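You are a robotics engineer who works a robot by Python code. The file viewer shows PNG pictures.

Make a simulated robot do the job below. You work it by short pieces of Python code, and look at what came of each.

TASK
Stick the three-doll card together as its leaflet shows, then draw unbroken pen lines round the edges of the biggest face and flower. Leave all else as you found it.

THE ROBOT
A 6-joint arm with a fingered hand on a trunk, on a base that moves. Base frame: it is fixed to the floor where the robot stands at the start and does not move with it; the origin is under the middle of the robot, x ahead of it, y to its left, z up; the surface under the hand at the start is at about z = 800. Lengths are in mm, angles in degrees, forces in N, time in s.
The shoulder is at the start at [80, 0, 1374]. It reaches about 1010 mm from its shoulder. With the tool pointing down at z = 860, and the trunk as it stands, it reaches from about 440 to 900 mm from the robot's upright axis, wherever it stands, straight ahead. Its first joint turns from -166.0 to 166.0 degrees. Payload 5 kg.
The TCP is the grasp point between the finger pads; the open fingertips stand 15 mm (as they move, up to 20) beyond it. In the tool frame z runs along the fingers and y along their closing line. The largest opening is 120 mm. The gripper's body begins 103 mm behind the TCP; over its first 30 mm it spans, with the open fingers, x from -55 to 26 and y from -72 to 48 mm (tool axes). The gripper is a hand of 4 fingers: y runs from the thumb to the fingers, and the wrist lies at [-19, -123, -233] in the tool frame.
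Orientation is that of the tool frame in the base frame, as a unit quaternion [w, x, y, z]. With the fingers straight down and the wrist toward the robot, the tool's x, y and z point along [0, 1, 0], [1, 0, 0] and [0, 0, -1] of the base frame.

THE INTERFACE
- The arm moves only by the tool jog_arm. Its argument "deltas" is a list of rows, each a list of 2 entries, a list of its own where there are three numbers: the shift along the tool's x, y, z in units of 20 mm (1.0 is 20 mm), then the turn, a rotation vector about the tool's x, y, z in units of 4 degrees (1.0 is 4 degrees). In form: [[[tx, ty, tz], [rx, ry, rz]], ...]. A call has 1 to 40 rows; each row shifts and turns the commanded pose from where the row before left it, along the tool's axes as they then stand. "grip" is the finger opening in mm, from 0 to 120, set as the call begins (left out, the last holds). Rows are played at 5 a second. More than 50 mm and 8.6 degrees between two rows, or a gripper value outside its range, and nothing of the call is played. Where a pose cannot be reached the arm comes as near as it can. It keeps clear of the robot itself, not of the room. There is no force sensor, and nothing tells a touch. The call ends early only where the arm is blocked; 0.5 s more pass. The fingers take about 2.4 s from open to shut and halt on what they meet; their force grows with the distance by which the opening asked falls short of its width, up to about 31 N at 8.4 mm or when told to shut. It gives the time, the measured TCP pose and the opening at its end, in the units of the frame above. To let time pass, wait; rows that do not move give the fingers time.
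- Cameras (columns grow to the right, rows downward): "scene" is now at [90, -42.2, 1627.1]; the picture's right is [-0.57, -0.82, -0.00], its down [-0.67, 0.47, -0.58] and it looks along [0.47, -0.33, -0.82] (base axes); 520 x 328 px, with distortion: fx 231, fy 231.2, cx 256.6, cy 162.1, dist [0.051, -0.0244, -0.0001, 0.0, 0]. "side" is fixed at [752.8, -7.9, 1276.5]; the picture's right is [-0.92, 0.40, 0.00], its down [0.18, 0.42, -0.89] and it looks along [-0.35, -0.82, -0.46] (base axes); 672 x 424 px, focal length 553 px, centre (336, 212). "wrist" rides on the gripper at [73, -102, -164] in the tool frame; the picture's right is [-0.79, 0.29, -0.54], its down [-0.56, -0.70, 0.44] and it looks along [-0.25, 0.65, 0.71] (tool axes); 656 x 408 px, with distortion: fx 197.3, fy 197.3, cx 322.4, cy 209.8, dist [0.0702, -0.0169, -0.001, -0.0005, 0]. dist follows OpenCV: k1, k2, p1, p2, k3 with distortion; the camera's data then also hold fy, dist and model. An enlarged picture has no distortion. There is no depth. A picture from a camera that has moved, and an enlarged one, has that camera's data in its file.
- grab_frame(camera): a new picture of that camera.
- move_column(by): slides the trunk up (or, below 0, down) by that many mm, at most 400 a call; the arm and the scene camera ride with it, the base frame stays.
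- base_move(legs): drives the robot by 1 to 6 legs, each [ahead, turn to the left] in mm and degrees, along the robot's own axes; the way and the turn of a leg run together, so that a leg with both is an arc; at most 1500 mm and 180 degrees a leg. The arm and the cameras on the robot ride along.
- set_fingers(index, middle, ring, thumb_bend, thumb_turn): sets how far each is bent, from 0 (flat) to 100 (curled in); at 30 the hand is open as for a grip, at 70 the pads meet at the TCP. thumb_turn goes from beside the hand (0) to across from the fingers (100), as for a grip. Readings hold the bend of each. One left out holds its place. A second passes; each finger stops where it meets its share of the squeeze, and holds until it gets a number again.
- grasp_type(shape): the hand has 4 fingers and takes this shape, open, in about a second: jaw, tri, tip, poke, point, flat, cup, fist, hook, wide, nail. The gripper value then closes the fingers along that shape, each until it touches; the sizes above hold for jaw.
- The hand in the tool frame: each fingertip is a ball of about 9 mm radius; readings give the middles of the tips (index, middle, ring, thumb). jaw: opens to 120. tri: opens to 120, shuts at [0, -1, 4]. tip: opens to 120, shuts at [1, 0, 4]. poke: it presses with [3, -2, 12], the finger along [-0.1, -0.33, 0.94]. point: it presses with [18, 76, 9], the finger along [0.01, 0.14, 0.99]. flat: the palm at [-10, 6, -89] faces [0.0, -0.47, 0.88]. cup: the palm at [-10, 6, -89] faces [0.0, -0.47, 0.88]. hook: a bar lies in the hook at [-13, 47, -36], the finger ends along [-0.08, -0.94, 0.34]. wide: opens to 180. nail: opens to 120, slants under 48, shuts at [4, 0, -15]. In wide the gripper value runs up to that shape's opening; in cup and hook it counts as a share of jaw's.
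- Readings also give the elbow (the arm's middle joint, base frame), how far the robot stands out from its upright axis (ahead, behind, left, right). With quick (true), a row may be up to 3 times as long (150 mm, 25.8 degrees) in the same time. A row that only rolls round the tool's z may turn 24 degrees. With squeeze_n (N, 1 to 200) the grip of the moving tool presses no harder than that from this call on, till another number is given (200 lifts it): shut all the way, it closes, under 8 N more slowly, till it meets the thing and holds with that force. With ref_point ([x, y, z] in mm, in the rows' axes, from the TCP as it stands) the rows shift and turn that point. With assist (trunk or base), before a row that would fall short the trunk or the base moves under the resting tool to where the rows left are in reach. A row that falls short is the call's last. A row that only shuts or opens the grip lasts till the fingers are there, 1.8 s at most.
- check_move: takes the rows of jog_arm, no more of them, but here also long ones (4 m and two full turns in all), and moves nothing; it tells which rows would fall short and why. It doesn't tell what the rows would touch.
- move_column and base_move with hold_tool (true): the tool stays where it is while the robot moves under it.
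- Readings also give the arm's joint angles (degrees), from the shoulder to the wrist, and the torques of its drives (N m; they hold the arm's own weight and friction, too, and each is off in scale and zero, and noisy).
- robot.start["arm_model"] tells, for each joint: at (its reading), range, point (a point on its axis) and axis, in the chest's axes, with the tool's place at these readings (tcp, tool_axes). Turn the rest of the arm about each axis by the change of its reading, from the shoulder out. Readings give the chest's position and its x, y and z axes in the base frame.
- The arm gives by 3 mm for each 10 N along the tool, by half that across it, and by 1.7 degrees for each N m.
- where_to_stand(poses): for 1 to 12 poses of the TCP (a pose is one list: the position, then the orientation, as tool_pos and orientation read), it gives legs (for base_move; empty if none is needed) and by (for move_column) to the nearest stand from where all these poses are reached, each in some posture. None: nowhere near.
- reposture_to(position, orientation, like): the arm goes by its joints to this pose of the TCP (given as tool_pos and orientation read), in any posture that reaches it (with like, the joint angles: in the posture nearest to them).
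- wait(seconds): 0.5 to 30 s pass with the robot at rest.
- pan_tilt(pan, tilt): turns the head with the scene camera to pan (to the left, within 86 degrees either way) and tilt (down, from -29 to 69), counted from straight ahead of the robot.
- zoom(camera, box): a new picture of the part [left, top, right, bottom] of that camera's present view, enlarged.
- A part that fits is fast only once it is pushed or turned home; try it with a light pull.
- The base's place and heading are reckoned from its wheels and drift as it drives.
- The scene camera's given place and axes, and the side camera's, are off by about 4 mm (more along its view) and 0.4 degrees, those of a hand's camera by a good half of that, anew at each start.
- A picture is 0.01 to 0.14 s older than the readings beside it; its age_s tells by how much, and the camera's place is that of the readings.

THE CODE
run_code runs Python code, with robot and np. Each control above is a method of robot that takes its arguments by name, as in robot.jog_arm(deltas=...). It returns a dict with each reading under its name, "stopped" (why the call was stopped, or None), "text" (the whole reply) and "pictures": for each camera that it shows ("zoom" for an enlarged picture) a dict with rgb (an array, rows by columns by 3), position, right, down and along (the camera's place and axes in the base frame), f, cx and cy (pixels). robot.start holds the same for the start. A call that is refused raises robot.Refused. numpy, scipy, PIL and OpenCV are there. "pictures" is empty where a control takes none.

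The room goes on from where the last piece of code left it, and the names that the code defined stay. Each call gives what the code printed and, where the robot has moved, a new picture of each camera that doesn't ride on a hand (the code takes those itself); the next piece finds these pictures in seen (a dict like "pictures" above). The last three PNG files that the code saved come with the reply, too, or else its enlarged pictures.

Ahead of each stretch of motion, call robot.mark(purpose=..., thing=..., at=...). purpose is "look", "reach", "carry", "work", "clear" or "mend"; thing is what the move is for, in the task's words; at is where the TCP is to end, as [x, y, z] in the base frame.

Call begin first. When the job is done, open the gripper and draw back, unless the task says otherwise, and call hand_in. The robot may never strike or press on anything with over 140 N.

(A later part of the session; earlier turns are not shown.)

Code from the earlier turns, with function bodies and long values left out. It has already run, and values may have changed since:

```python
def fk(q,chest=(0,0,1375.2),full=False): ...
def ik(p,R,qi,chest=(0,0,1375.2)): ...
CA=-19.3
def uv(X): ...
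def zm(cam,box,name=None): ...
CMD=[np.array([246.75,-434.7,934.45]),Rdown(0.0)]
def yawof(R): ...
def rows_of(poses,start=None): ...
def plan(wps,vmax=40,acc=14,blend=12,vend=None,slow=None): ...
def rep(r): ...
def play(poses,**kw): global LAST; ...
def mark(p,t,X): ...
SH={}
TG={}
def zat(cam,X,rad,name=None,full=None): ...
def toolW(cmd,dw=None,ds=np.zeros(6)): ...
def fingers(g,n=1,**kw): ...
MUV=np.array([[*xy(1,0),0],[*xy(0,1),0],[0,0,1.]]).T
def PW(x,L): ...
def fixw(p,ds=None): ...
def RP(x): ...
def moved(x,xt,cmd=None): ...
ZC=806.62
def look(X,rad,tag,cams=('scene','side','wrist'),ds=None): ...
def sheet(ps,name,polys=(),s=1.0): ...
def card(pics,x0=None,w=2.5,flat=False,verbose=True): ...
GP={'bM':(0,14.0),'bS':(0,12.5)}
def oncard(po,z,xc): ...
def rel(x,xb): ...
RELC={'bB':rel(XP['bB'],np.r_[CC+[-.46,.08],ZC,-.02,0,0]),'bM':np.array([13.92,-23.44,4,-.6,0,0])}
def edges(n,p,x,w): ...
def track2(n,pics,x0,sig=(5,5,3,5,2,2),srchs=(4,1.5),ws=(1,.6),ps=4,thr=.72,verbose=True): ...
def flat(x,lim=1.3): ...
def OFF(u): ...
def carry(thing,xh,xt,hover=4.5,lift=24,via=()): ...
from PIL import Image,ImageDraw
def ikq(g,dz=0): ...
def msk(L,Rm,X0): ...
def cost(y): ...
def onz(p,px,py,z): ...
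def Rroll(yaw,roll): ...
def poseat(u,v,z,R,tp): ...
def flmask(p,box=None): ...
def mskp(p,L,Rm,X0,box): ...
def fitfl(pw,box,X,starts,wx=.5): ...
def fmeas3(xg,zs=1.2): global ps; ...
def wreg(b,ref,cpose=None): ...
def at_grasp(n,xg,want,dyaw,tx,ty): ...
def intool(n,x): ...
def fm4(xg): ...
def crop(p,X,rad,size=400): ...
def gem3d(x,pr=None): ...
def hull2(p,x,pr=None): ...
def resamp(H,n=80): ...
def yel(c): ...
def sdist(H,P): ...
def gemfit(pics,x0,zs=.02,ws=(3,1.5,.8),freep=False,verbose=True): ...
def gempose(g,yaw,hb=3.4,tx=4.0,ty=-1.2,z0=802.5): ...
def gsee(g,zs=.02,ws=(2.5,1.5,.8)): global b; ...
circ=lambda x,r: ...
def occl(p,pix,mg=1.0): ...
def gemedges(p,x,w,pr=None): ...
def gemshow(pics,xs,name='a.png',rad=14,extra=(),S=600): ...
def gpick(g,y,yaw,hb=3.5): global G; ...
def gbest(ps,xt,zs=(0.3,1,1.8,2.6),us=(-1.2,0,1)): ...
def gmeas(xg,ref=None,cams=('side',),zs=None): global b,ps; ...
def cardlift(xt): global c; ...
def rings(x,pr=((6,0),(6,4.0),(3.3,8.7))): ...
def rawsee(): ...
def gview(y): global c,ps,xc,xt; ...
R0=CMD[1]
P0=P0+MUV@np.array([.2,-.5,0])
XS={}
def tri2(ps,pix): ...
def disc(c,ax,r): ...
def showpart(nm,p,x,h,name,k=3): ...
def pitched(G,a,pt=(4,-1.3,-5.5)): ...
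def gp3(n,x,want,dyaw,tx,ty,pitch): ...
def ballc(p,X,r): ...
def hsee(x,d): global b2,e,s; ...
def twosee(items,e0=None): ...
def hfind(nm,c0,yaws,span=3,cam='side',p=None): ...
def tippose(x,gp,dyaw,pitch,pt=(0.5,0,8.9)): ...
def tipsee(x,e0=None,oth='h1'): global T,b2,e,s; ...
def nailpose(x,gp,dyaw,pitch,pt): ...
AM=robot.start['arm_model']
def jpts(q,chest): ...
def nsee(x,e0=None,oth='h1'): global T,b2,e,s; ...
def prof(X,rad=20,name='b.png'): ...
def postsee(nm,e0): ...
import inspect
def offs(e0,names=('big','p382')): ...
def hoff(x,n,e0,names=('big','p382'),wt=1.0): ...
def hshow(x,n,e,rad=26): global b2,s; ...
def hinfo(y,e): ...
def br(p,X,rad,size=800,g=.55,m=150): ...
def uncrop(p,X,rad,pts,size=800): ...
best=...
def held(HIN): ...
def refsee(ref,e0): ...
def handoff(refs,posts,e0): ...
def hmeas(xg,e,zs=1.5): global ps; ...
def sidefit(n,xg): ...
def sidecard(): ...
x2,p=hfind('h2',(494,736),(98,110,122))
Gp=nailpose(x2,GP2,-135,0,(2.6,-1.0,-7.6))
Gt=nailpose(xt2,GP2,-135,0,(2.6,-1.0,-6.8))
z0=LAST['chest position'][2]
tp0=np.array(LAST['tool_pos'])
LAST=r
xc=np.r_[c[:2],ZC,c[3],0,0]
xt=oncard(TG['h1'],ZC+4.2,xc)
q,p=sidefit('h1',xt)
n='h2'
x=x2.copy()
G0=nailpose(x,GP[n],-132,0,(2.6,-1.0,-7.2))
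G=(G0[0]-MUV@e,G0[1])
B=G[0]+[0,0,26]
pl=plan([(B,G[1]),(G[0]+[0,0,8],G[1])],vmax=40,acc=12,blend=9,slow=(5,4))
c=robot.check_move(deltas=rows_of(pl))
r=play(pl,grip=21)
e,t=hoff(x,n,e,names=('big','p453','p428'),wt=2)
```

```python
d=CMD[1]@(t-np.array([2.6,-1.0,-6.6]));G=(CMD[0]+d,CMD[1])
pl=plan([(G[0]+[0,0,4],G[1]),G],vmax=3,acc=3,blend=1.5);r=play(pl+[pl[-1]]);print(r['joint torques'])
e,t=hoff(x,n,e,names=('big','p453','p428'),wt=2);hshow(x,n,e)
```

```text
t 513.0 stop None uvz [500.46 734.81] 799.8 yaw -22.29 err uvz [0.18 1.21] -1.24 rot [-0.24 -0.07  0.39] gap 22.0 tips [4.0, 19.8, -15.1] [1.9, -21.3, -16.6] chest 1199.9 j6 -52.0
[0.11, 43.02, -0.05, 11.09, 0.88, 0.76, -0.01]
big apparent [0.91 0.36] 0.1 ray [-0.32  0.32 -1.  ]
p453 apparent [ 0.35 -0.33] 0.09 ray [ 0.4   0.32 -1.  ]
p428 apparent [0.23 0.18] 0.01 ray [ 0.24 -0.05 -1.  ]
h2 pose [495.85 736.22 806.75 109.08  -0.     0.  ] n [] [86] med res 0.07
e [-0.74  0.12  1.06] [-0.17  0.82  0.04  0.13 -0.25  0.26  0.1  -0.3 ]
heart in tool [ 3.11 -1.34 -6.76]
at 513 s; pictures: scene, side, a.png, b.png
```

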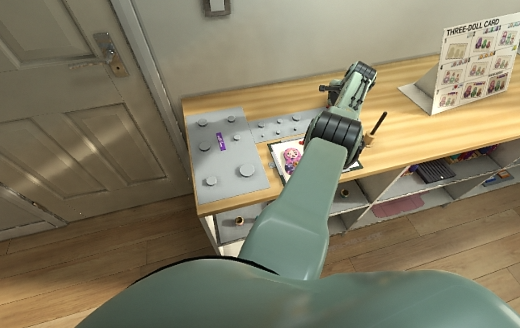

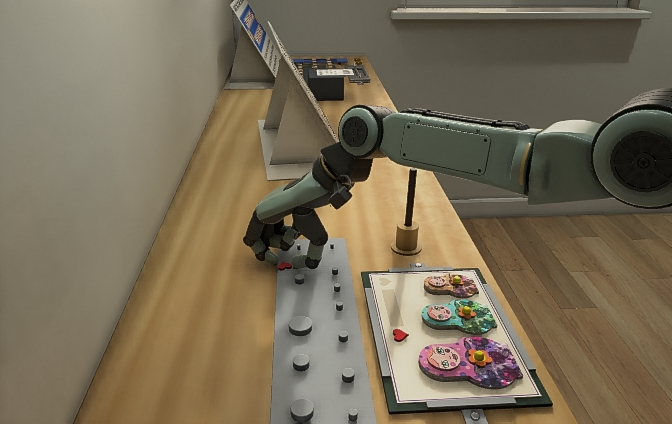

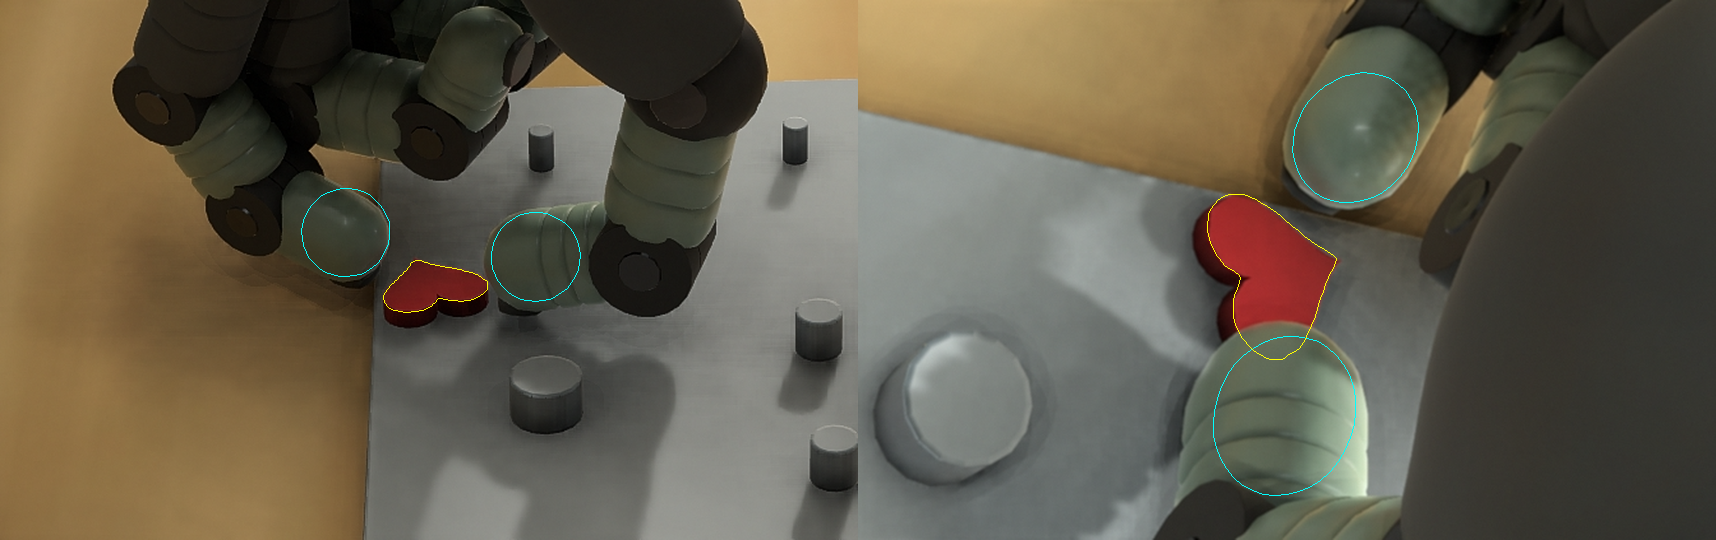

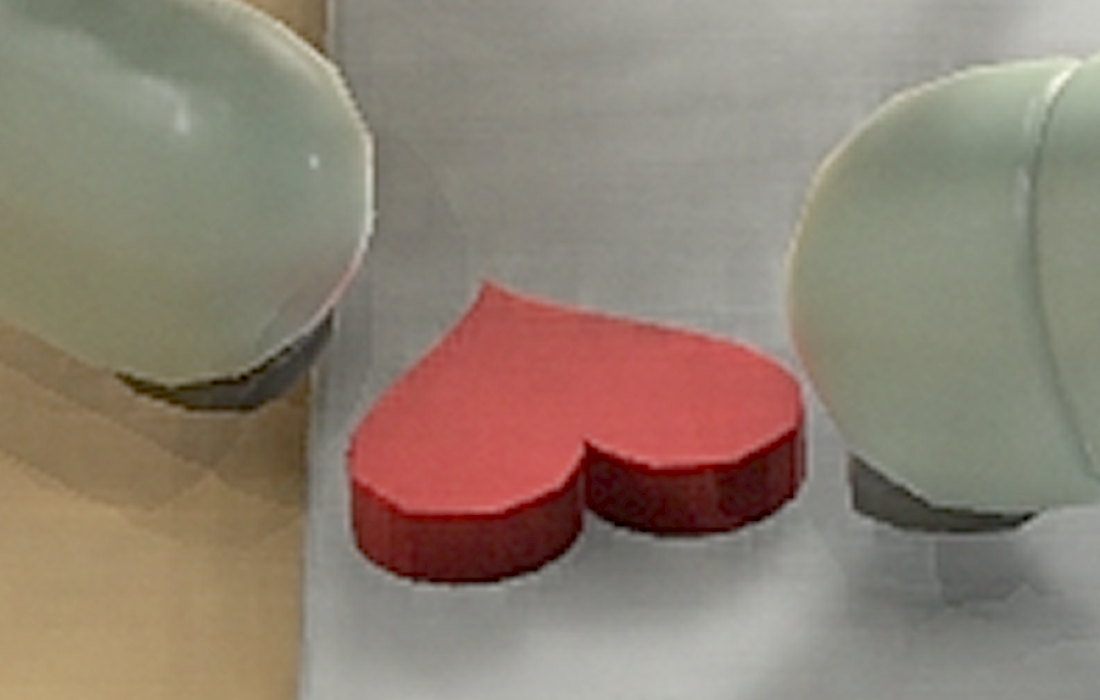

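```python
d=CMD[1]@np.array([.7,-.2,0]);r=play([(CMD[0]+d,CMD[1])]*2)
e,t=hoff(x,n,e,names=('big','p453','p428'),wt=2)
if abs(t[0]-2.4)<.7:
    r=fingers(0,1,squeeze_n=3);print(r['joint torques'],r['bend'])
    y,_=hfind(n,x[:2],(x[3]-6,x[3],x[3]+6),span=1);print(y-x)
    hshow(y,n,e)
```

```text
t 513.5 stop None uvz [498.89 735.95] 800.0 yaw -22.29 err uvz [-0.67  2.27] -1.03 rot [-0.24 -0.07  0.39] gap 22.0 tips [4.0, 19.8, -15.1] [1.9, -21.3, -16.6] chest 1199.9 j6 -52.1
big apparent [0.67 0.05] 0.09 ray [-0.31  0.32 -1.  ]
p453 apparent [ 0.2  -0.65] 0.09 ray [ 0.41  0.32 -1.  ]
p428 apparent [ 0.03 -0.21] 0.01 ray [ 0.24 -0.05 -1.  ]
h2 pose [495.69 735.87 806.75 109.09  -0.     0.  ] n [] [85] med res 0.07
e [-0.53  0.5   0.97] [-0.17  0.85  0.07  0.16 -0.26  0.25  0.09 -0.31]
heart in tool [ 2.45 -1.56 -6.85]
t 515.0 stop None uvz [498.93 735.86] 800.1 yaw -22.29 err uvz [-0.63  2.18] -0.93 rot [-0.24 -0.07  0.39] gap 9.7 tips [4.7, 12.3, -15.2] [3.6, -17.4, -16.7] chest 1199.9 j6 -52.1
[0.18, 43.37, -0.55, 10.87, 0.86, 0.7, 0.02] [74.0, 96.0, 97.0, 48.0, 100.0]
(67, array([492.86, 734.66, 806.75, 104.67,   0.  ,   0.  ]))
[-2.86 -2.47 -0.   -4.53  0.    0.  ]
at 515 s; pictures: scene, side, a.png, b.png
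```

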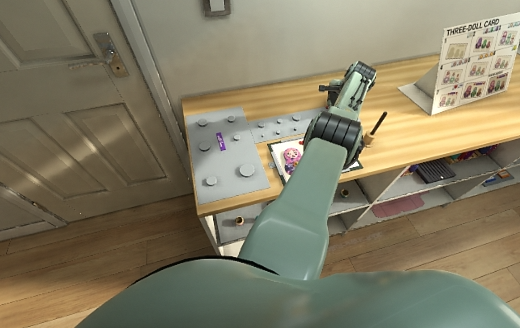

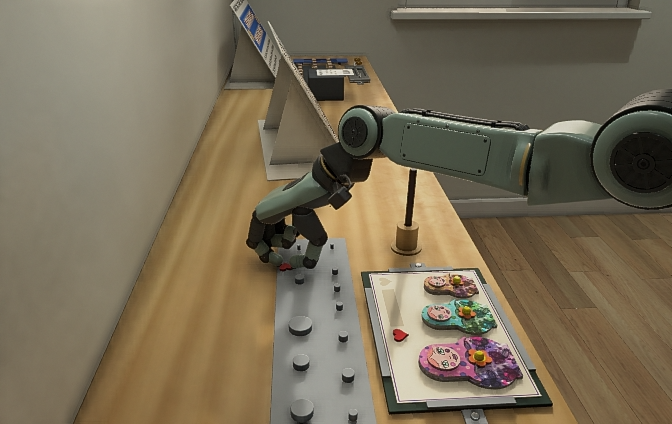

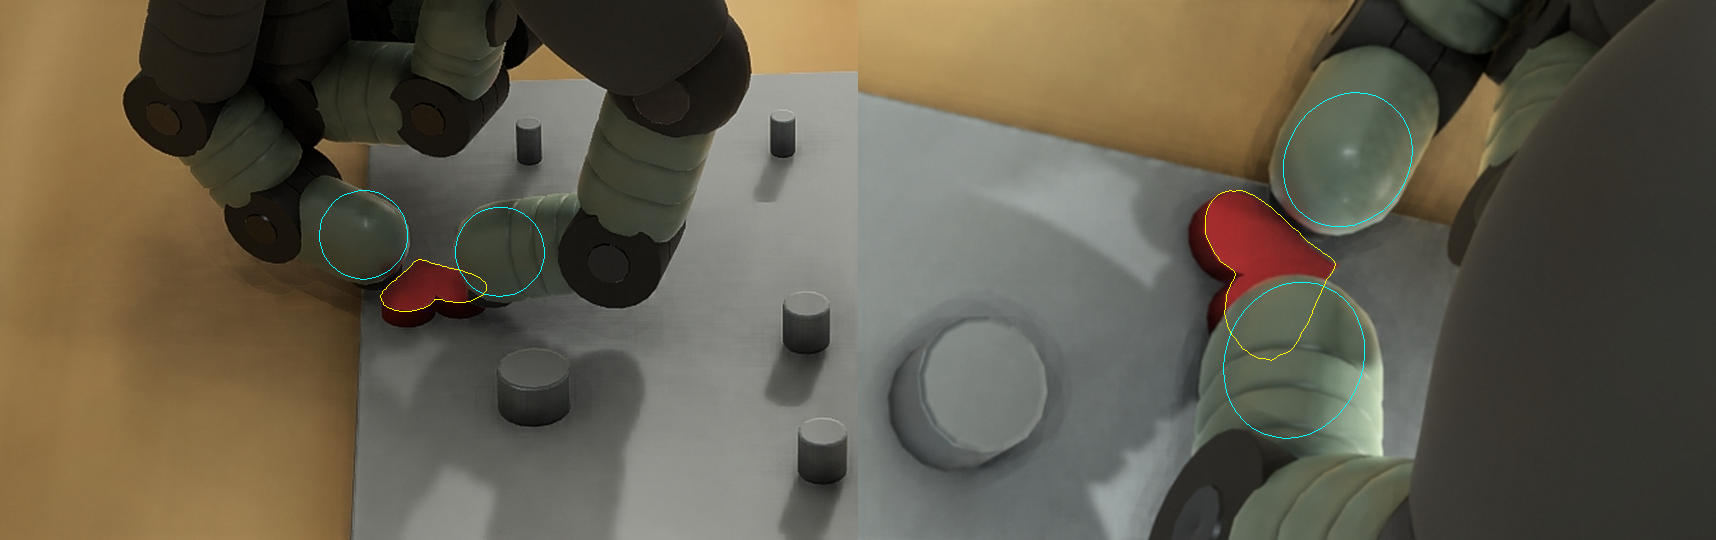

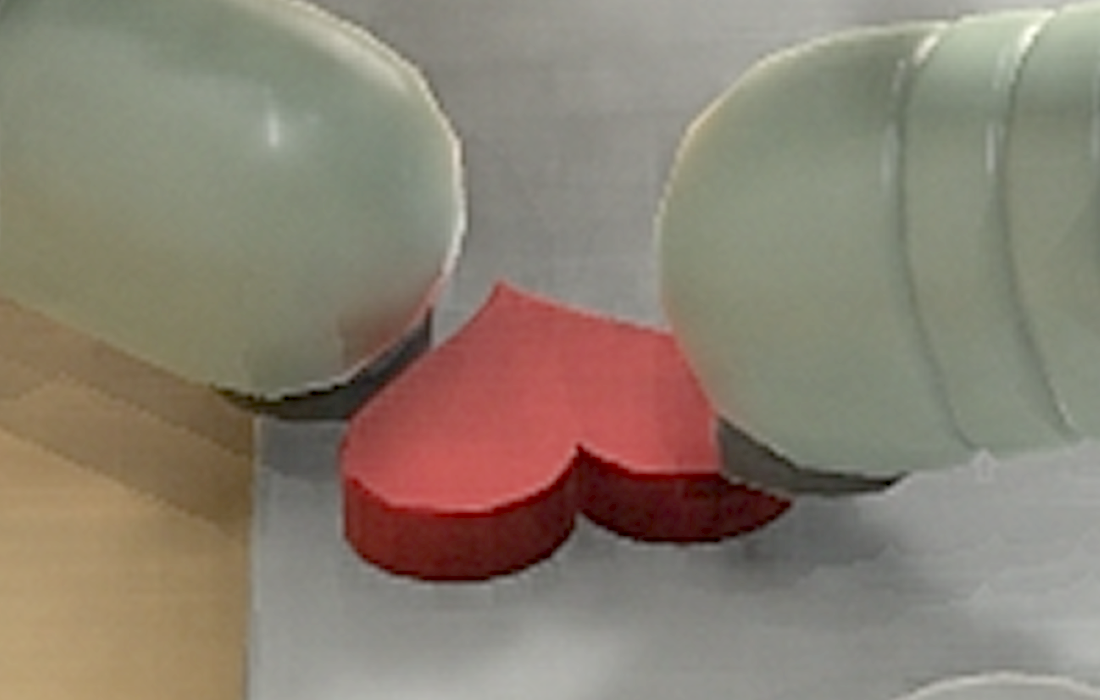

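```python
mark('mend','heart',CMD[0]-[0,0,2])
r=fingers(21,1,squeeze_n=8);print(r['joint torques'],r['bend'])
y,_=hfind(n,y[:2],(y[3]-5,y[3],y[3]+5),span=1);print(y-x)
x=y.copy();XS['h2']=x.copy()
e,t=hoff(x,n,e,names=('big','p453','p428'),wt=2);hshow(x,n,e)
```

```text
t 515.9 stop None uvz [498.96 735.76] 799.8 yaw -22.29 err uvz [-0.6   2.09] -1.23 rot [-0.14 -0.02  0.39] gap 22.8 tips [3.4, 19.8, -14.5] [3.7, -21.8, -16.3] chest 1199.9 j6 -52.1
[0.66, 43.33, 0.02, 12.14, 0.99, 0.82, -0.08] [72.0, 93.0, 95.0, 48.0, 100.0]
(99, array([492.66, 734.62, 806.75, 104.72,  -0.  ,   0.  ]))
[-3.06 -2.5  -0.   -4.48  0.    0.  ]
big apparent [0.56 0.2 ] 0.1 ray [-0.31  0.32 -1.  ]
p453 apparent [ 0.3  -0.46] 0.1 ray [ 0.41  0.32 -1.  ]
p428 apparent [ 0.1  -0.14] 0.06 ray [ 0.24 -0.05 -1.  ]
h2 pose [492.74 733.64 806.75 104.64  -0.     0.  ] n [] [83] med res 0.07
e [-0.49  0.37  0.73] [-0.16  0.8   0.11  0.15 -0.21  0.2   0.07 -0.29]
heart in tool [ 4.61 -5.01 -7.09]
at 516 s; pictures: scene, side, a.png, b.png
```

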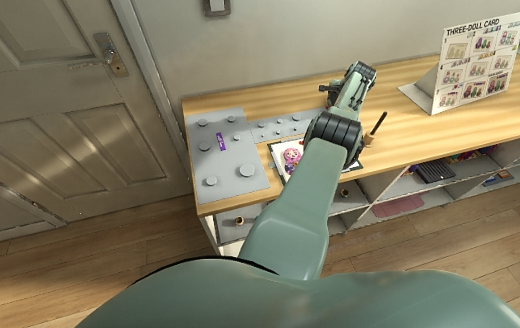

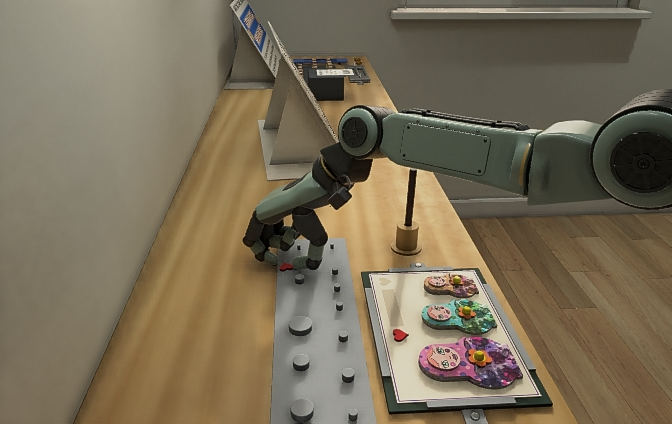

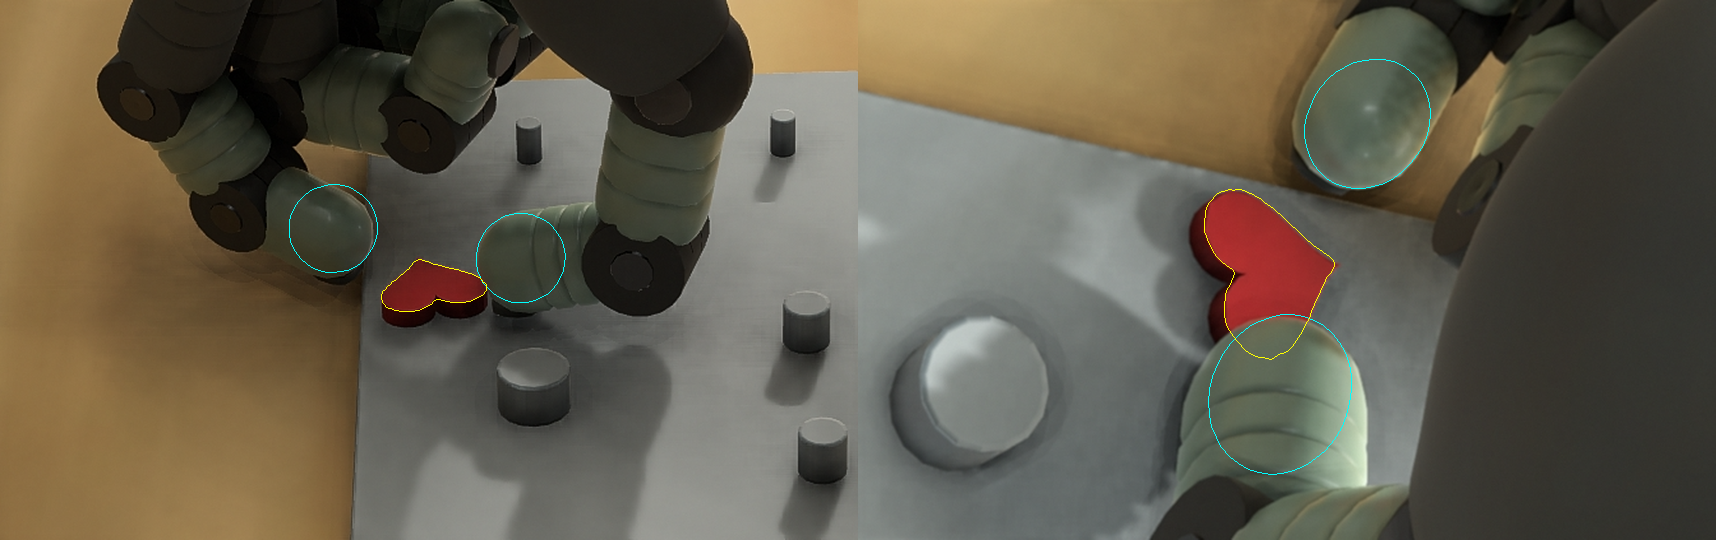

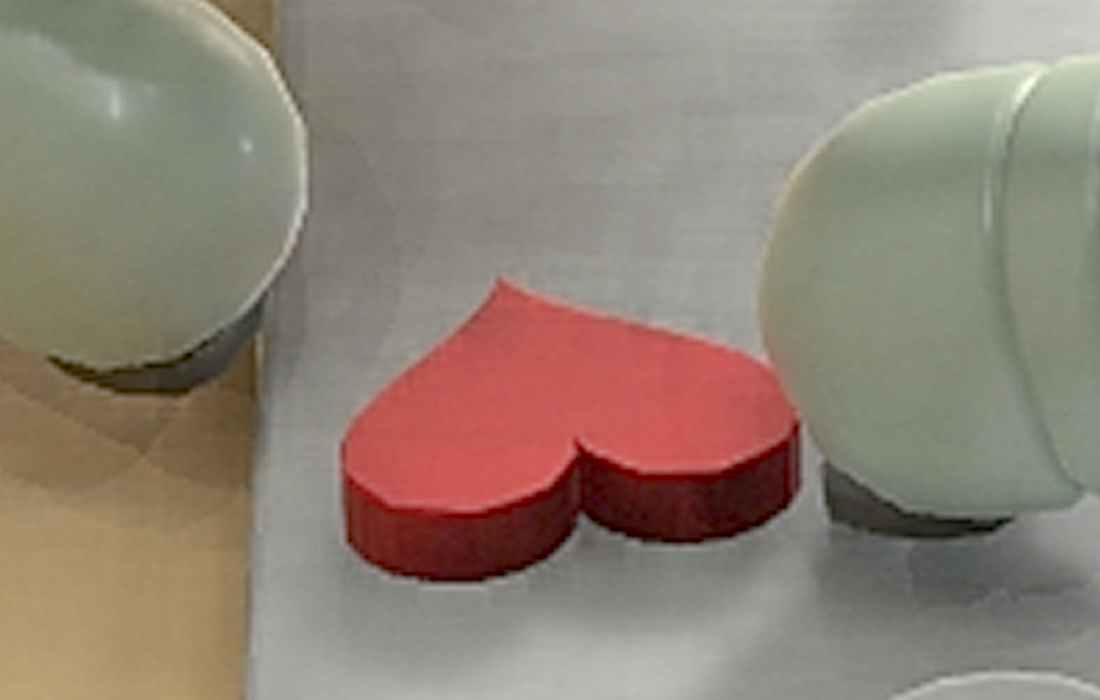

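```python
GP['h2']=(-2.2,1.4)
T=toolW(CMD);f_=lambda L:T[1].T@(PW(x,L)-T[0]-MUV@e);t=f_(GP[n]);lc=f_((-5.6,4.));print(t,lc)
d=CMD[1]@np.array([lc[0]-2.8,t[1]+1.5,0]);G=(CMD[0]+d-[0,0,2.2],CMD[1]);mark('mend','heart',G[0])
r=play([(CMD[0]+d*.5+[0,0,.1],CMD[1]),(CMD[0]+d*.95-[0,0,.4],CMD[1]),(CMD[0]+d-[0,0,1.5],CMD[1]),G,G]);print(r['joint torques'])
e,t=hoff(x,n,e,names=('big','p453','p428'),wt=2);hshow(x,n,e)
T=toolW(CMD);print('lobe',f_((-5.6,4.)))
```

```text
[ 4.94 -4.76 -7.09] [ 4.93 -9.04 -7.09]
t 517.0 stop None uvz [495.07 733.55] 797.5 yaw -22.29 err uvz [-1.27  2.06] -1.32 rot [-0.24 -0.07  0.39] gap 22.6 tips [3.4, 19.8, -14.5] [3.0, -21.5, -15.7] chest 1199.9 j6 -55.8
[0.38, 42.45, -0.99, 10.74, 0.82, 0.71, -0.12]
big apparent [1.4  0.37] 0.09 ray [-0.3   0.34 -1.  ]
p453 apparent [ 0.5  -0.28] 0.1 ray [ 0.44  0.34 -1.  ]
p428 apparent [0.49 0.35] 0.02 ray [ 0.27 -0.03 -1.  ]
h2 pose [492.68 733.71 806.75 104.63  -0.     0.  ] n [] [90] med res 0.08
e [-1.08 -0.12  1.64] [-0.17  0.8   0.13  0.14 -0.16  0.17  0.05 -0.28]
heart in tool [ 2.44 -0.81 -8.39]
lobe [ 2.43 -5.09 -8.39]
at 517 s; pictures: scene, side, a.png, b.png
```

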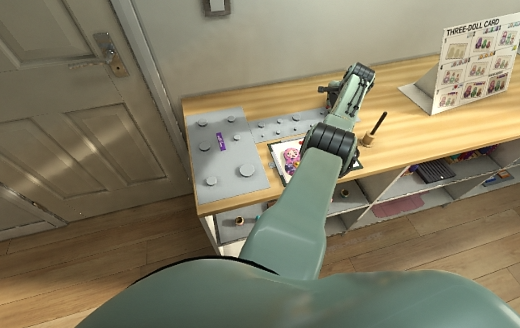

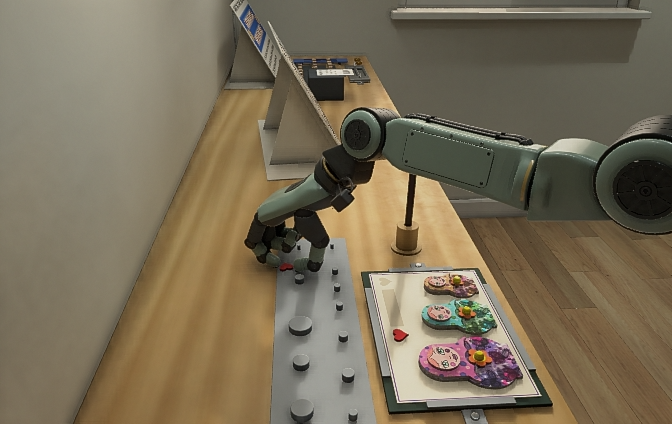

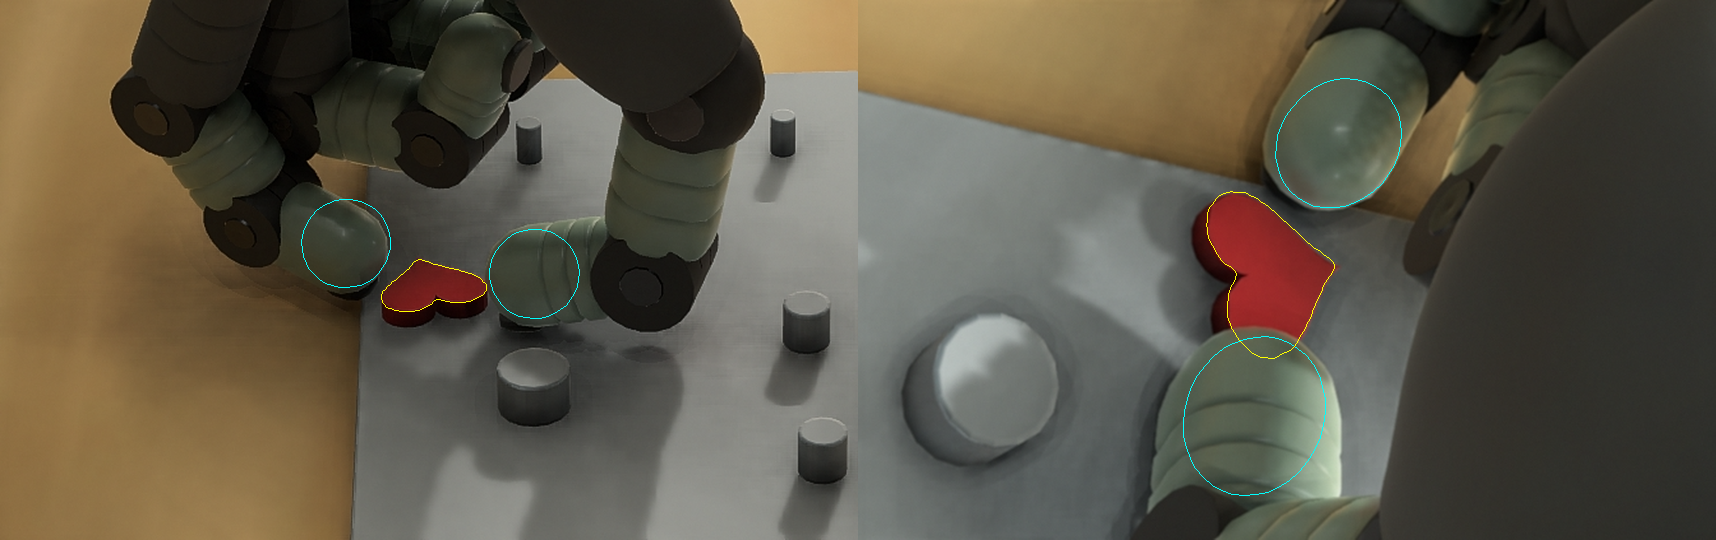

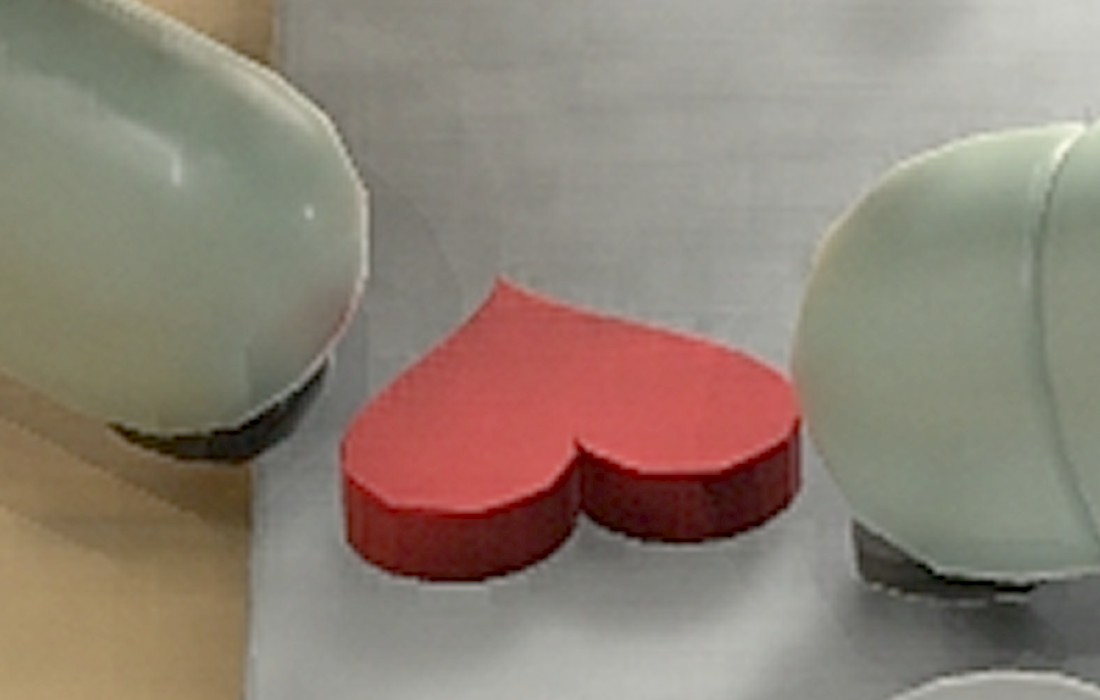

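```python
r=play([(CMD[0]-[0,0,.7],CMD[1])]*2);print(r['joint torques'])
e,t=hoff(x,n,e,names=('big','p453','p428'),wt=2)
mark('reach','heart',CMD[0])
r=fingers(0,1,squeeze_n=3);print(r['joint torques'],r['bend'])
y,_=hfind(n,x[:2],(x[3]-6,x[3],x[3]+6),span=1);print(y-x)
hshow(y,n,e)
```

```text
t 517.5 stop None uvz [495.2  733.49] 797.5 yaw -22.29 err uvz [-1.14  2.  ] -0.62 rot [-0.24 -0.07  0.39] gap 22.6 tips [3.4, 19.8, -14.5] [3.0, -21.5, -15.7] chest 1199.9 j6 -55.8
[0.29, 42.42, -0.25, 10.49, 0.82, 0.7, 0.01]
big apparent [1.47 0.27] 0.09 ray [-0.3   0.34 -1.  ]
p453 apparent [ 0.09 -0.41] 0.09 ray [ 0.44  0.34 -1.  ]
p428 apparent [0.18 0.51] 0.02 ray [ 0.27 -0.03 -1.  ]
h2 pose [492.09 733.5  806.75 104.65  -0.     0.  ] n [] [90] med res 0.11
e [-0.97 -0.24  2.32] [-0.19  0.82  0.14  0.14 -0.16  0.2   0.05 -0.29]
heart in tool [ 2.59 -0.74 -8.4 ]
t 518.8 stop None uvz [497.4  734.47] 798.4 yaw -22.28 err uvz [1.06 2.98] 0.28 rot [-0.35 -0.12  0.39] gap 13.4 tips [5.1, 15.1, -15.3] [3.3, -18.4, -16.8] chest 1199.9 j6 -55.8
[0.55, 40.1, -0.54, 8.99, 0.42, 0.13, -0.19] [73.0, 96.0, 98.0, 48.0, 100.0]
(75, array([492.61, 734.61, 806.75, 104.68,   0.  ,   0.  ]))
[-0.05 -0.01  0.   -0.04  0.   -0.  ]
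at 522 s; pictures: scene, side, a.png, b.png
```

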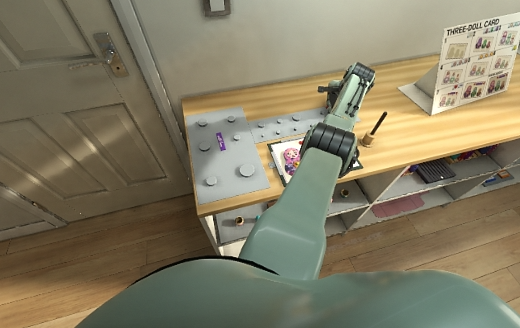

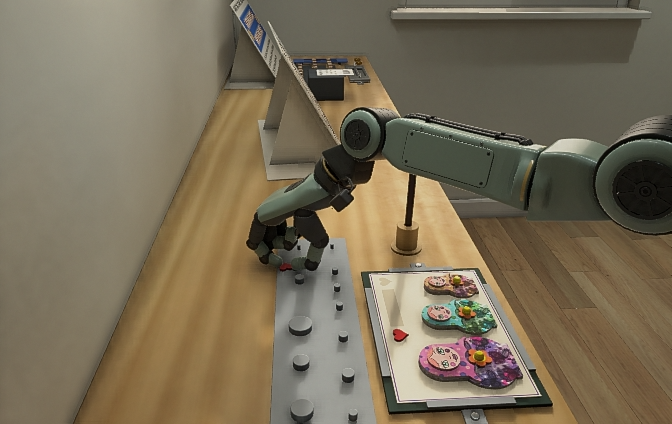

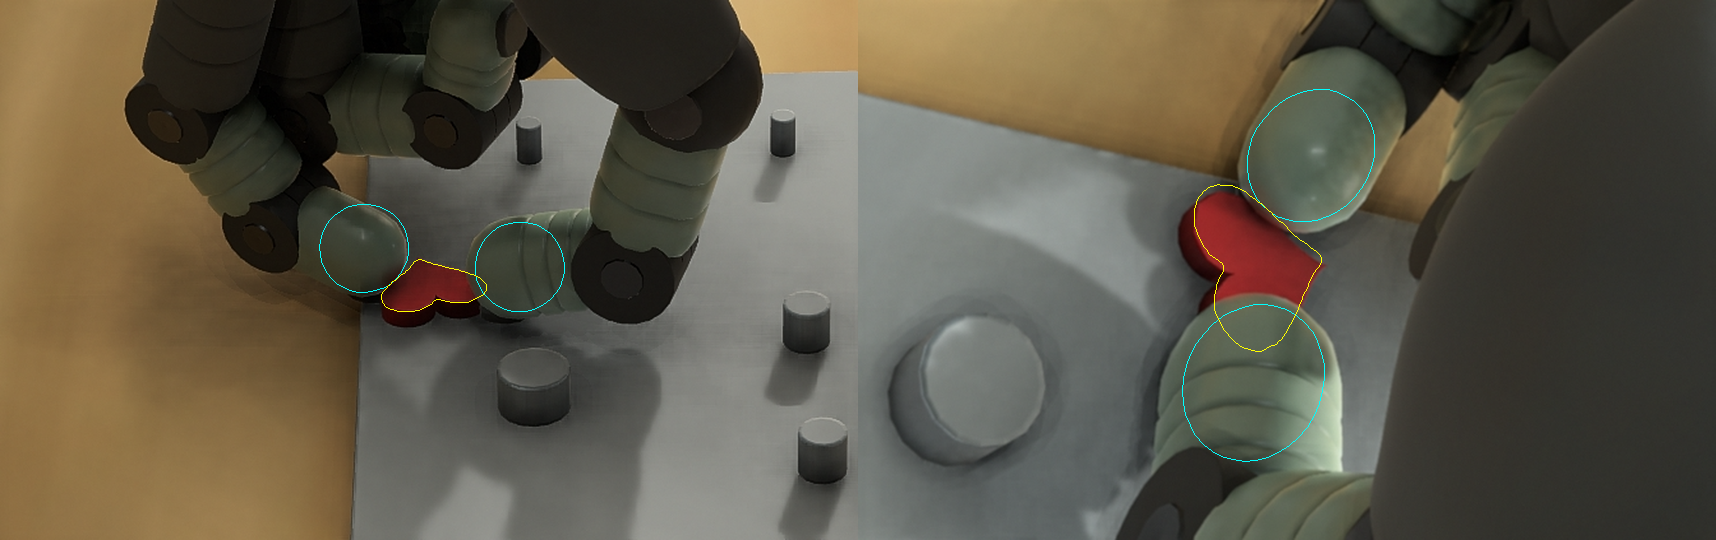

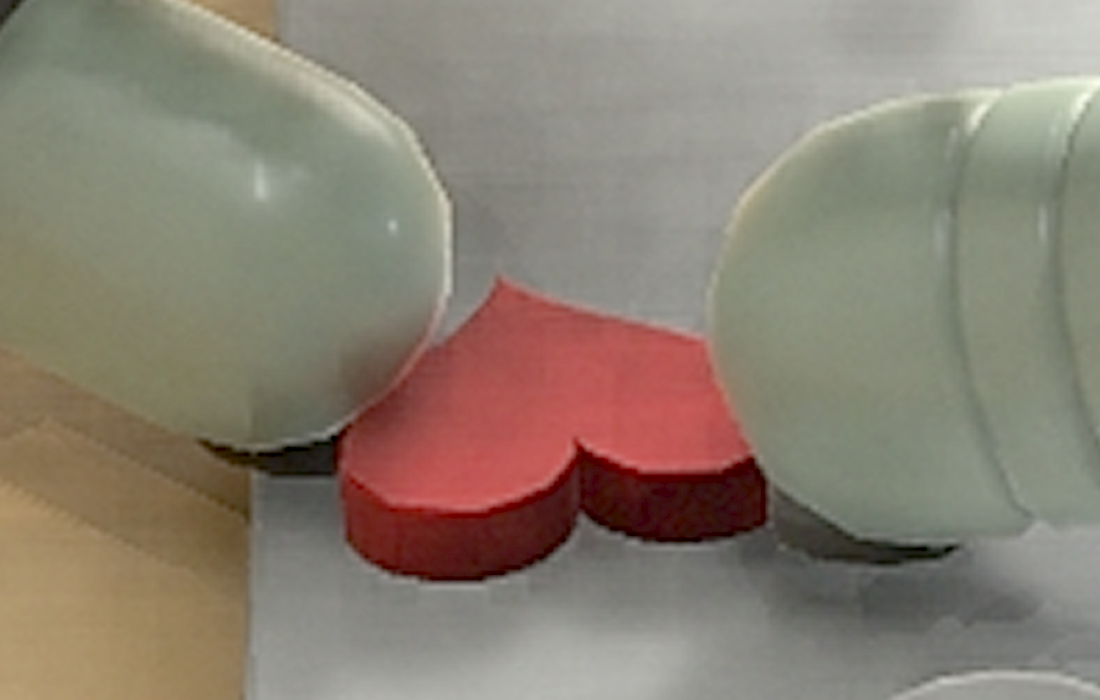

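```python
Pg=CMD[0].copy();mark('carry','heart',Pg+[0,0,20]);Xh=PW(y,(0,0));ims=[br(zat('side',Xh,14),Xh,20,530)];y2=y.copy()
for dd in((.6,1.2,1.6),(2.2,2.2)):
    r=play([(Pg+[0,0,d],CMD[1]) for d in dd]);print(r['joint torques'],r['bend'])
    ims.append(br(zat('side',Xh,14),Xh,20,530))
    y2,_=hfind(n,y2[:2],(y2[3]-4,y2[3],y2[3]+4),span=.7);print(y2-y)
    if abs(y2[3]-y[3])>5 or r['finger_gap']<9:break
Image.fromarray(np.hstack(ims)).save('a.png')
```

```text
t 522.9 stop None uvz [497.4  734.47] 798.5 yaw -22.29 err uvz [1.06 2.98] -1.22 rot [-0.24 -0.07  0.39] gap 13.4 tips [5.1, 15.1, -15.3] [3.3, -18.4, -16.8] chest 1199.9 j6 -55.9
[1.16, 41.26, -0.44, 9.84, 0.56, 0.25, -0.17] [73.0, 97.0, 99.0, 48.0, 100.0]
(76, array([492.6 , 734.61, 806.75, 104.65,   0.  ,   0.  ]))
[-0.    0.    0.   -0.04 -0.   -0.  ]
t 525.8 stop None uvz [494.53 733.58] 799.7 yaw -22.29 err uvz [-1.81  2.08] -0.62 rot [-0.19  0.08  0.39] gap 12.5 tips [5.6, 13.8, -15.3] [3.2, -18.5, -16.3] chest 1199.9 j6 -55.7
[0.1, 42.5, -0.54, 11.22, 0.94, 0.72, -0.03] [74.0, 97.0, 99.0, 48.0, 100.0]
(78, array([492.24, 733.13, 806.75, 103.09,   0.  ,   0.  ]))
[-0.36 -1.48  0.   -1.59  0.   -0.  ]
at 526 s; pictures: scene, side, a.png
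```

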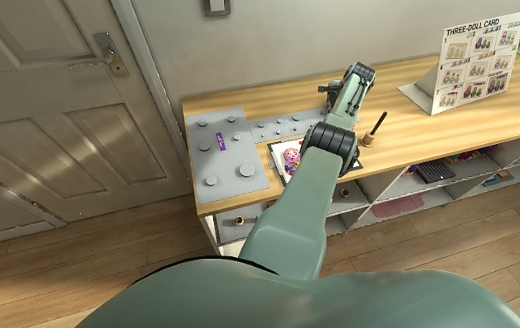

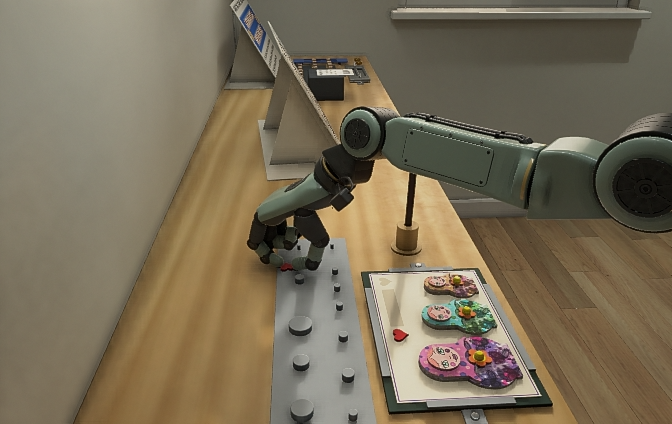

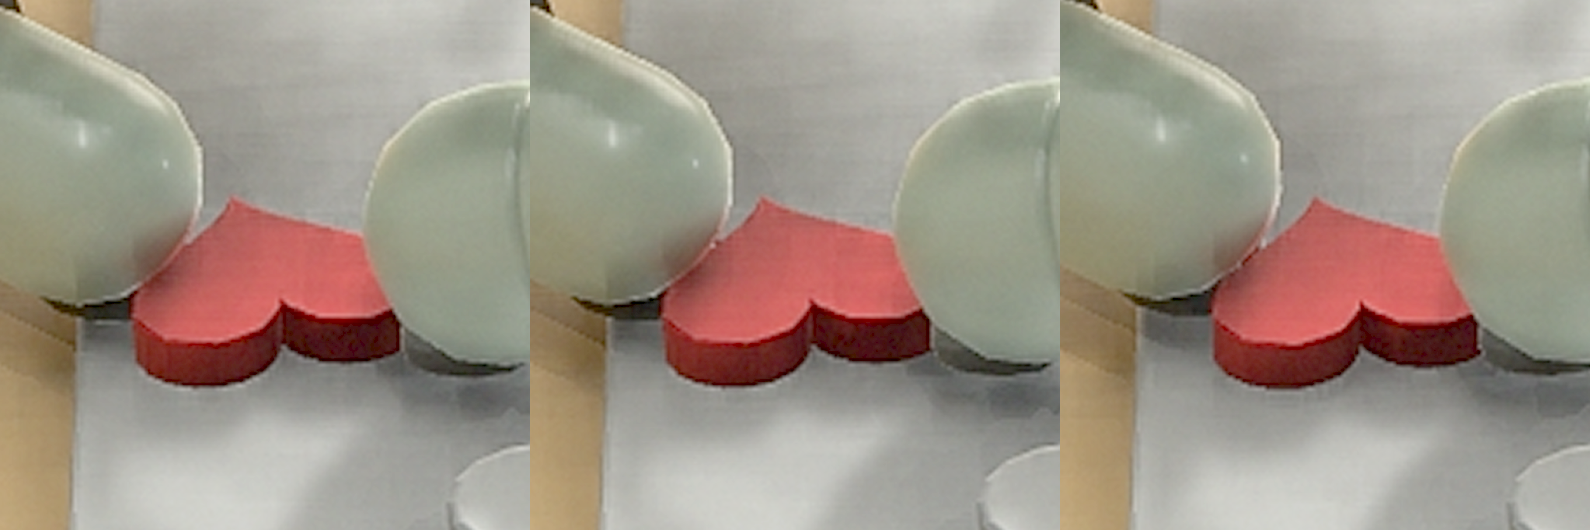

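```python
ims=[ims[-1]];y=y2.copy()
for dd in((2.7,3.1),(3.7,4.3,4.3)):
    r=play([(Pg+[0,0,d],CMD[1]) for d in dd]);print(r['joint torques'],r['bend'])
    ims.append(br(zat('side',Xh,14),Xh,20,530))
    y2,_=hfind(n,y2[:2]+[.8,0],(y2[3]-4,y2[3],y2[3]+4),span=.8);print(y2-y)
    if abs(y2[3]-y[3])>5 or r['finger_gap']<9:break
Image.fromarray(np.hstack(ims)).save('a.png')
```

```text
t 526.3 stop None uvz [494.85 733.9 ] 800.2 yaw -22.39 err uvz [-1.5  2.4] -1.02 rot [-0.39 -0.01  0.28] gap 12.5 tips [5.6, 13.8, -15.3] [3.2, -18.5, -16.3] chest 1199.9 j6 -55.7
[0.83, 43.39, 0.14, 10.93, 0.87, 0.7, -0.03] [74.0, 97.0, 99.0, 48.0, 100.0]
(75, array([493.18, 733.39, 806.75, 103.33,   0.  ,   0.  ]))
[ 0.93  0.27 -0.    0.24 -0.    0.  ]
t 527.0 stop None uvz [495.81 732.96] 800.4 yaw -22.18 err uvz [-0.54  1.47] -2.02 rot [-0.29  0.04  0.49] gap 12.5 tips [5.6, 13.8, -15.3] [3.2, -18.5, -16.3] chest 1199.9 j6 -56.2
[0.59, 42.86, 0.01, 11.62, 0.99, 0.77, -0.02] [74.0, 97.0, 99.0, 48.0, 100.0]
(80, array([495.35, 733.06, 806.75, 103.5 ,   0.  ,   0.  ]))
[ 3.11 -0.07 -0.    0.41 -0.    0.  ]
at 527 s; pictures: scene, side, a.png
```

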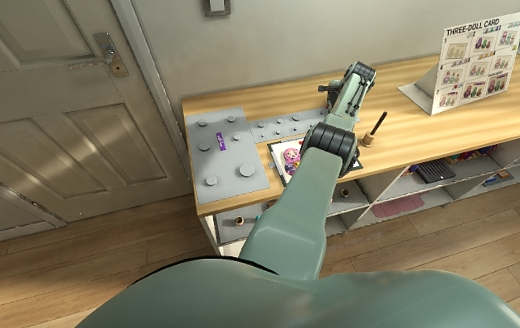

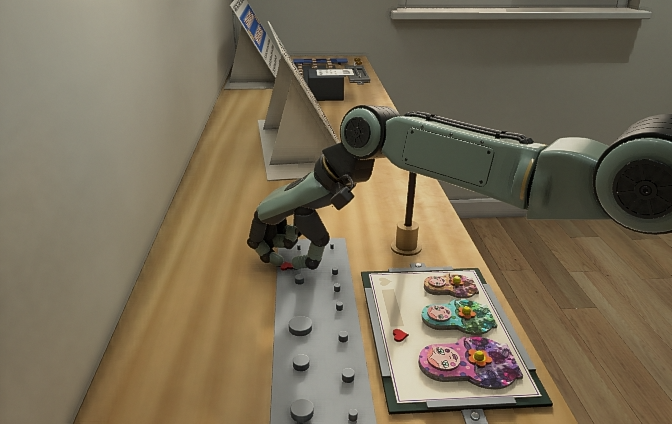

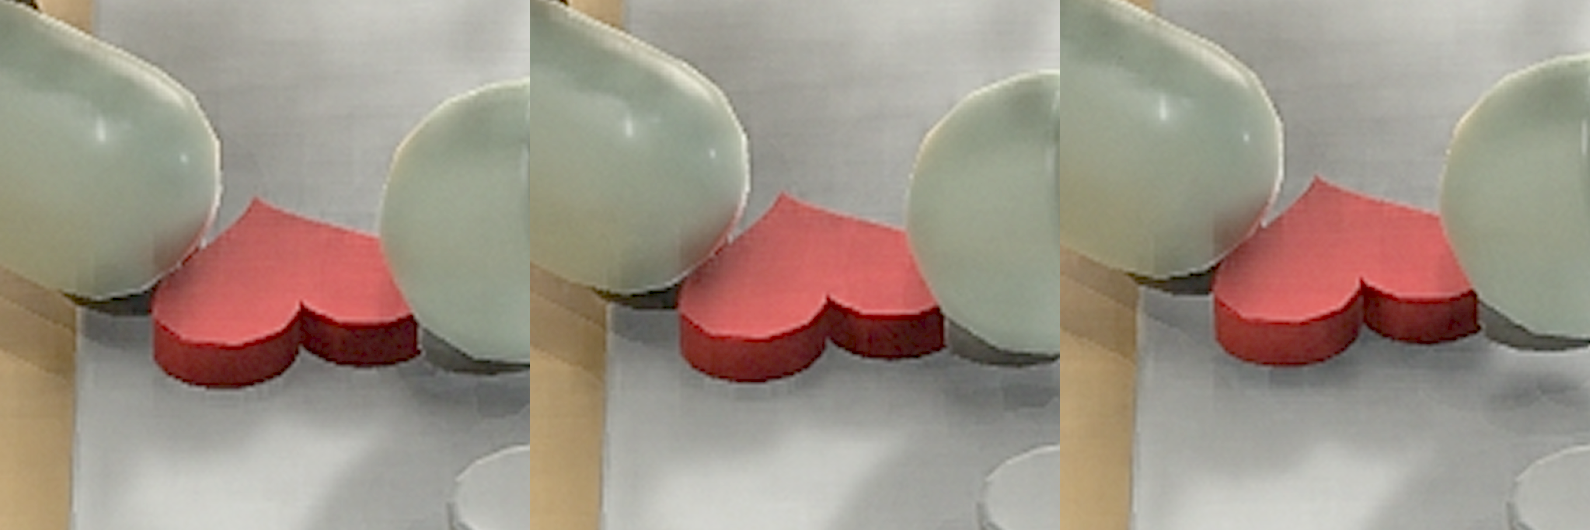

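```python
def inhand(n,guess,depth):
    T=toolW(CMD);xh=guess.copy();xh[2]=T[0][2]+depth;pw=fixw(zat('wrist',PW(xh,(0,0)),24));best=None
    for du in(-1.5,0,1.5):
      for dv in(-1.5,0,1.5):
        q=track2(n,[pw],xh+[du,dv,0,0,0,0],sig=(8,8,.005,5,.001,.001),srchs=(),ws=(1.5,.8,.5),verbose=False);m=len(edges(n,pw,q,.3)[0])
        if best is None or m>best[0]:best=(m,q)
    xh=best[1];print(best,'GP in tool',T[1].T@(PW(xh,GP[n])-T[0]))
    return xh,(T[1].T@(MUV@xh[:3]-T[0]),T[1].T@RP(xh))
xh,HIN=inhand(n,np.array([493.2,732.5,0,103.4,0,0]),7.2)
xt=oncard(TG['h2'],ZC+4.2,xc);print(xt)
E=moved(flat(xh),xt+[0,0,5,0,0,0]-OFF(xt[0]));print(uv(E[0]),E[0][2],yawof(E[1])-CA,ikq(E))
assert best is not None
r=carry('heart',xh,xt,hover=4.5,lift=26);print(r['joint angles'],r['joint torques'])
xg=held(HIN);print(xg)
ps=look(PW(xg,(0,0)),24,'h');sheet(ps,'a.png',[(PW(xg,SH[n]),'yellow'),(PW(xt-[0,0,4.2,0,0,0],SH[n]),'cyan')],1.2)
Image.fromarray(robot.grab_frame(camera='wrist')['pictures']['wrist']['rgb']).resize((1312,816),Image.LANCZOS).save('b.png')
```

```text
(65, array([493.23, 732.8 , 807.53, 102.45,   0.  ,   0.  ])) GP in tool [ 2.28 -2.81 -7.2 ]
[440.23 585.38 810.82  -0.     0.     0.  ]
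[438.82 582.6 ] 809.9848655887326 -125.12647534809888 (array([  51.,   48.,    0.,   62.,  -39., -108.,   80.]), np.float64(0.0))
t 531.8 stop None uvz [439.68 583.41] 807.9 yaw -124.7 err uvz [0.86 0.81] -1.58 rot [ 0.02 -0.14  0.43] gap 12.4 tips [5.6, 13.8, -15.3] [3.2, -18.5, -16.3] chest 1199.9 j6 -107.4
[51.4, 48.6, 0.0, 61.6, -39.2, -107.4, 79.7] [0.9, 37.88, 0.02, 10.01, -1.6, 0.2, 0.13]
[438.93 585.38 815.02  -0.     0.     0.  ]
at 532 s; pictures: scene, side, a.png, b.png
```

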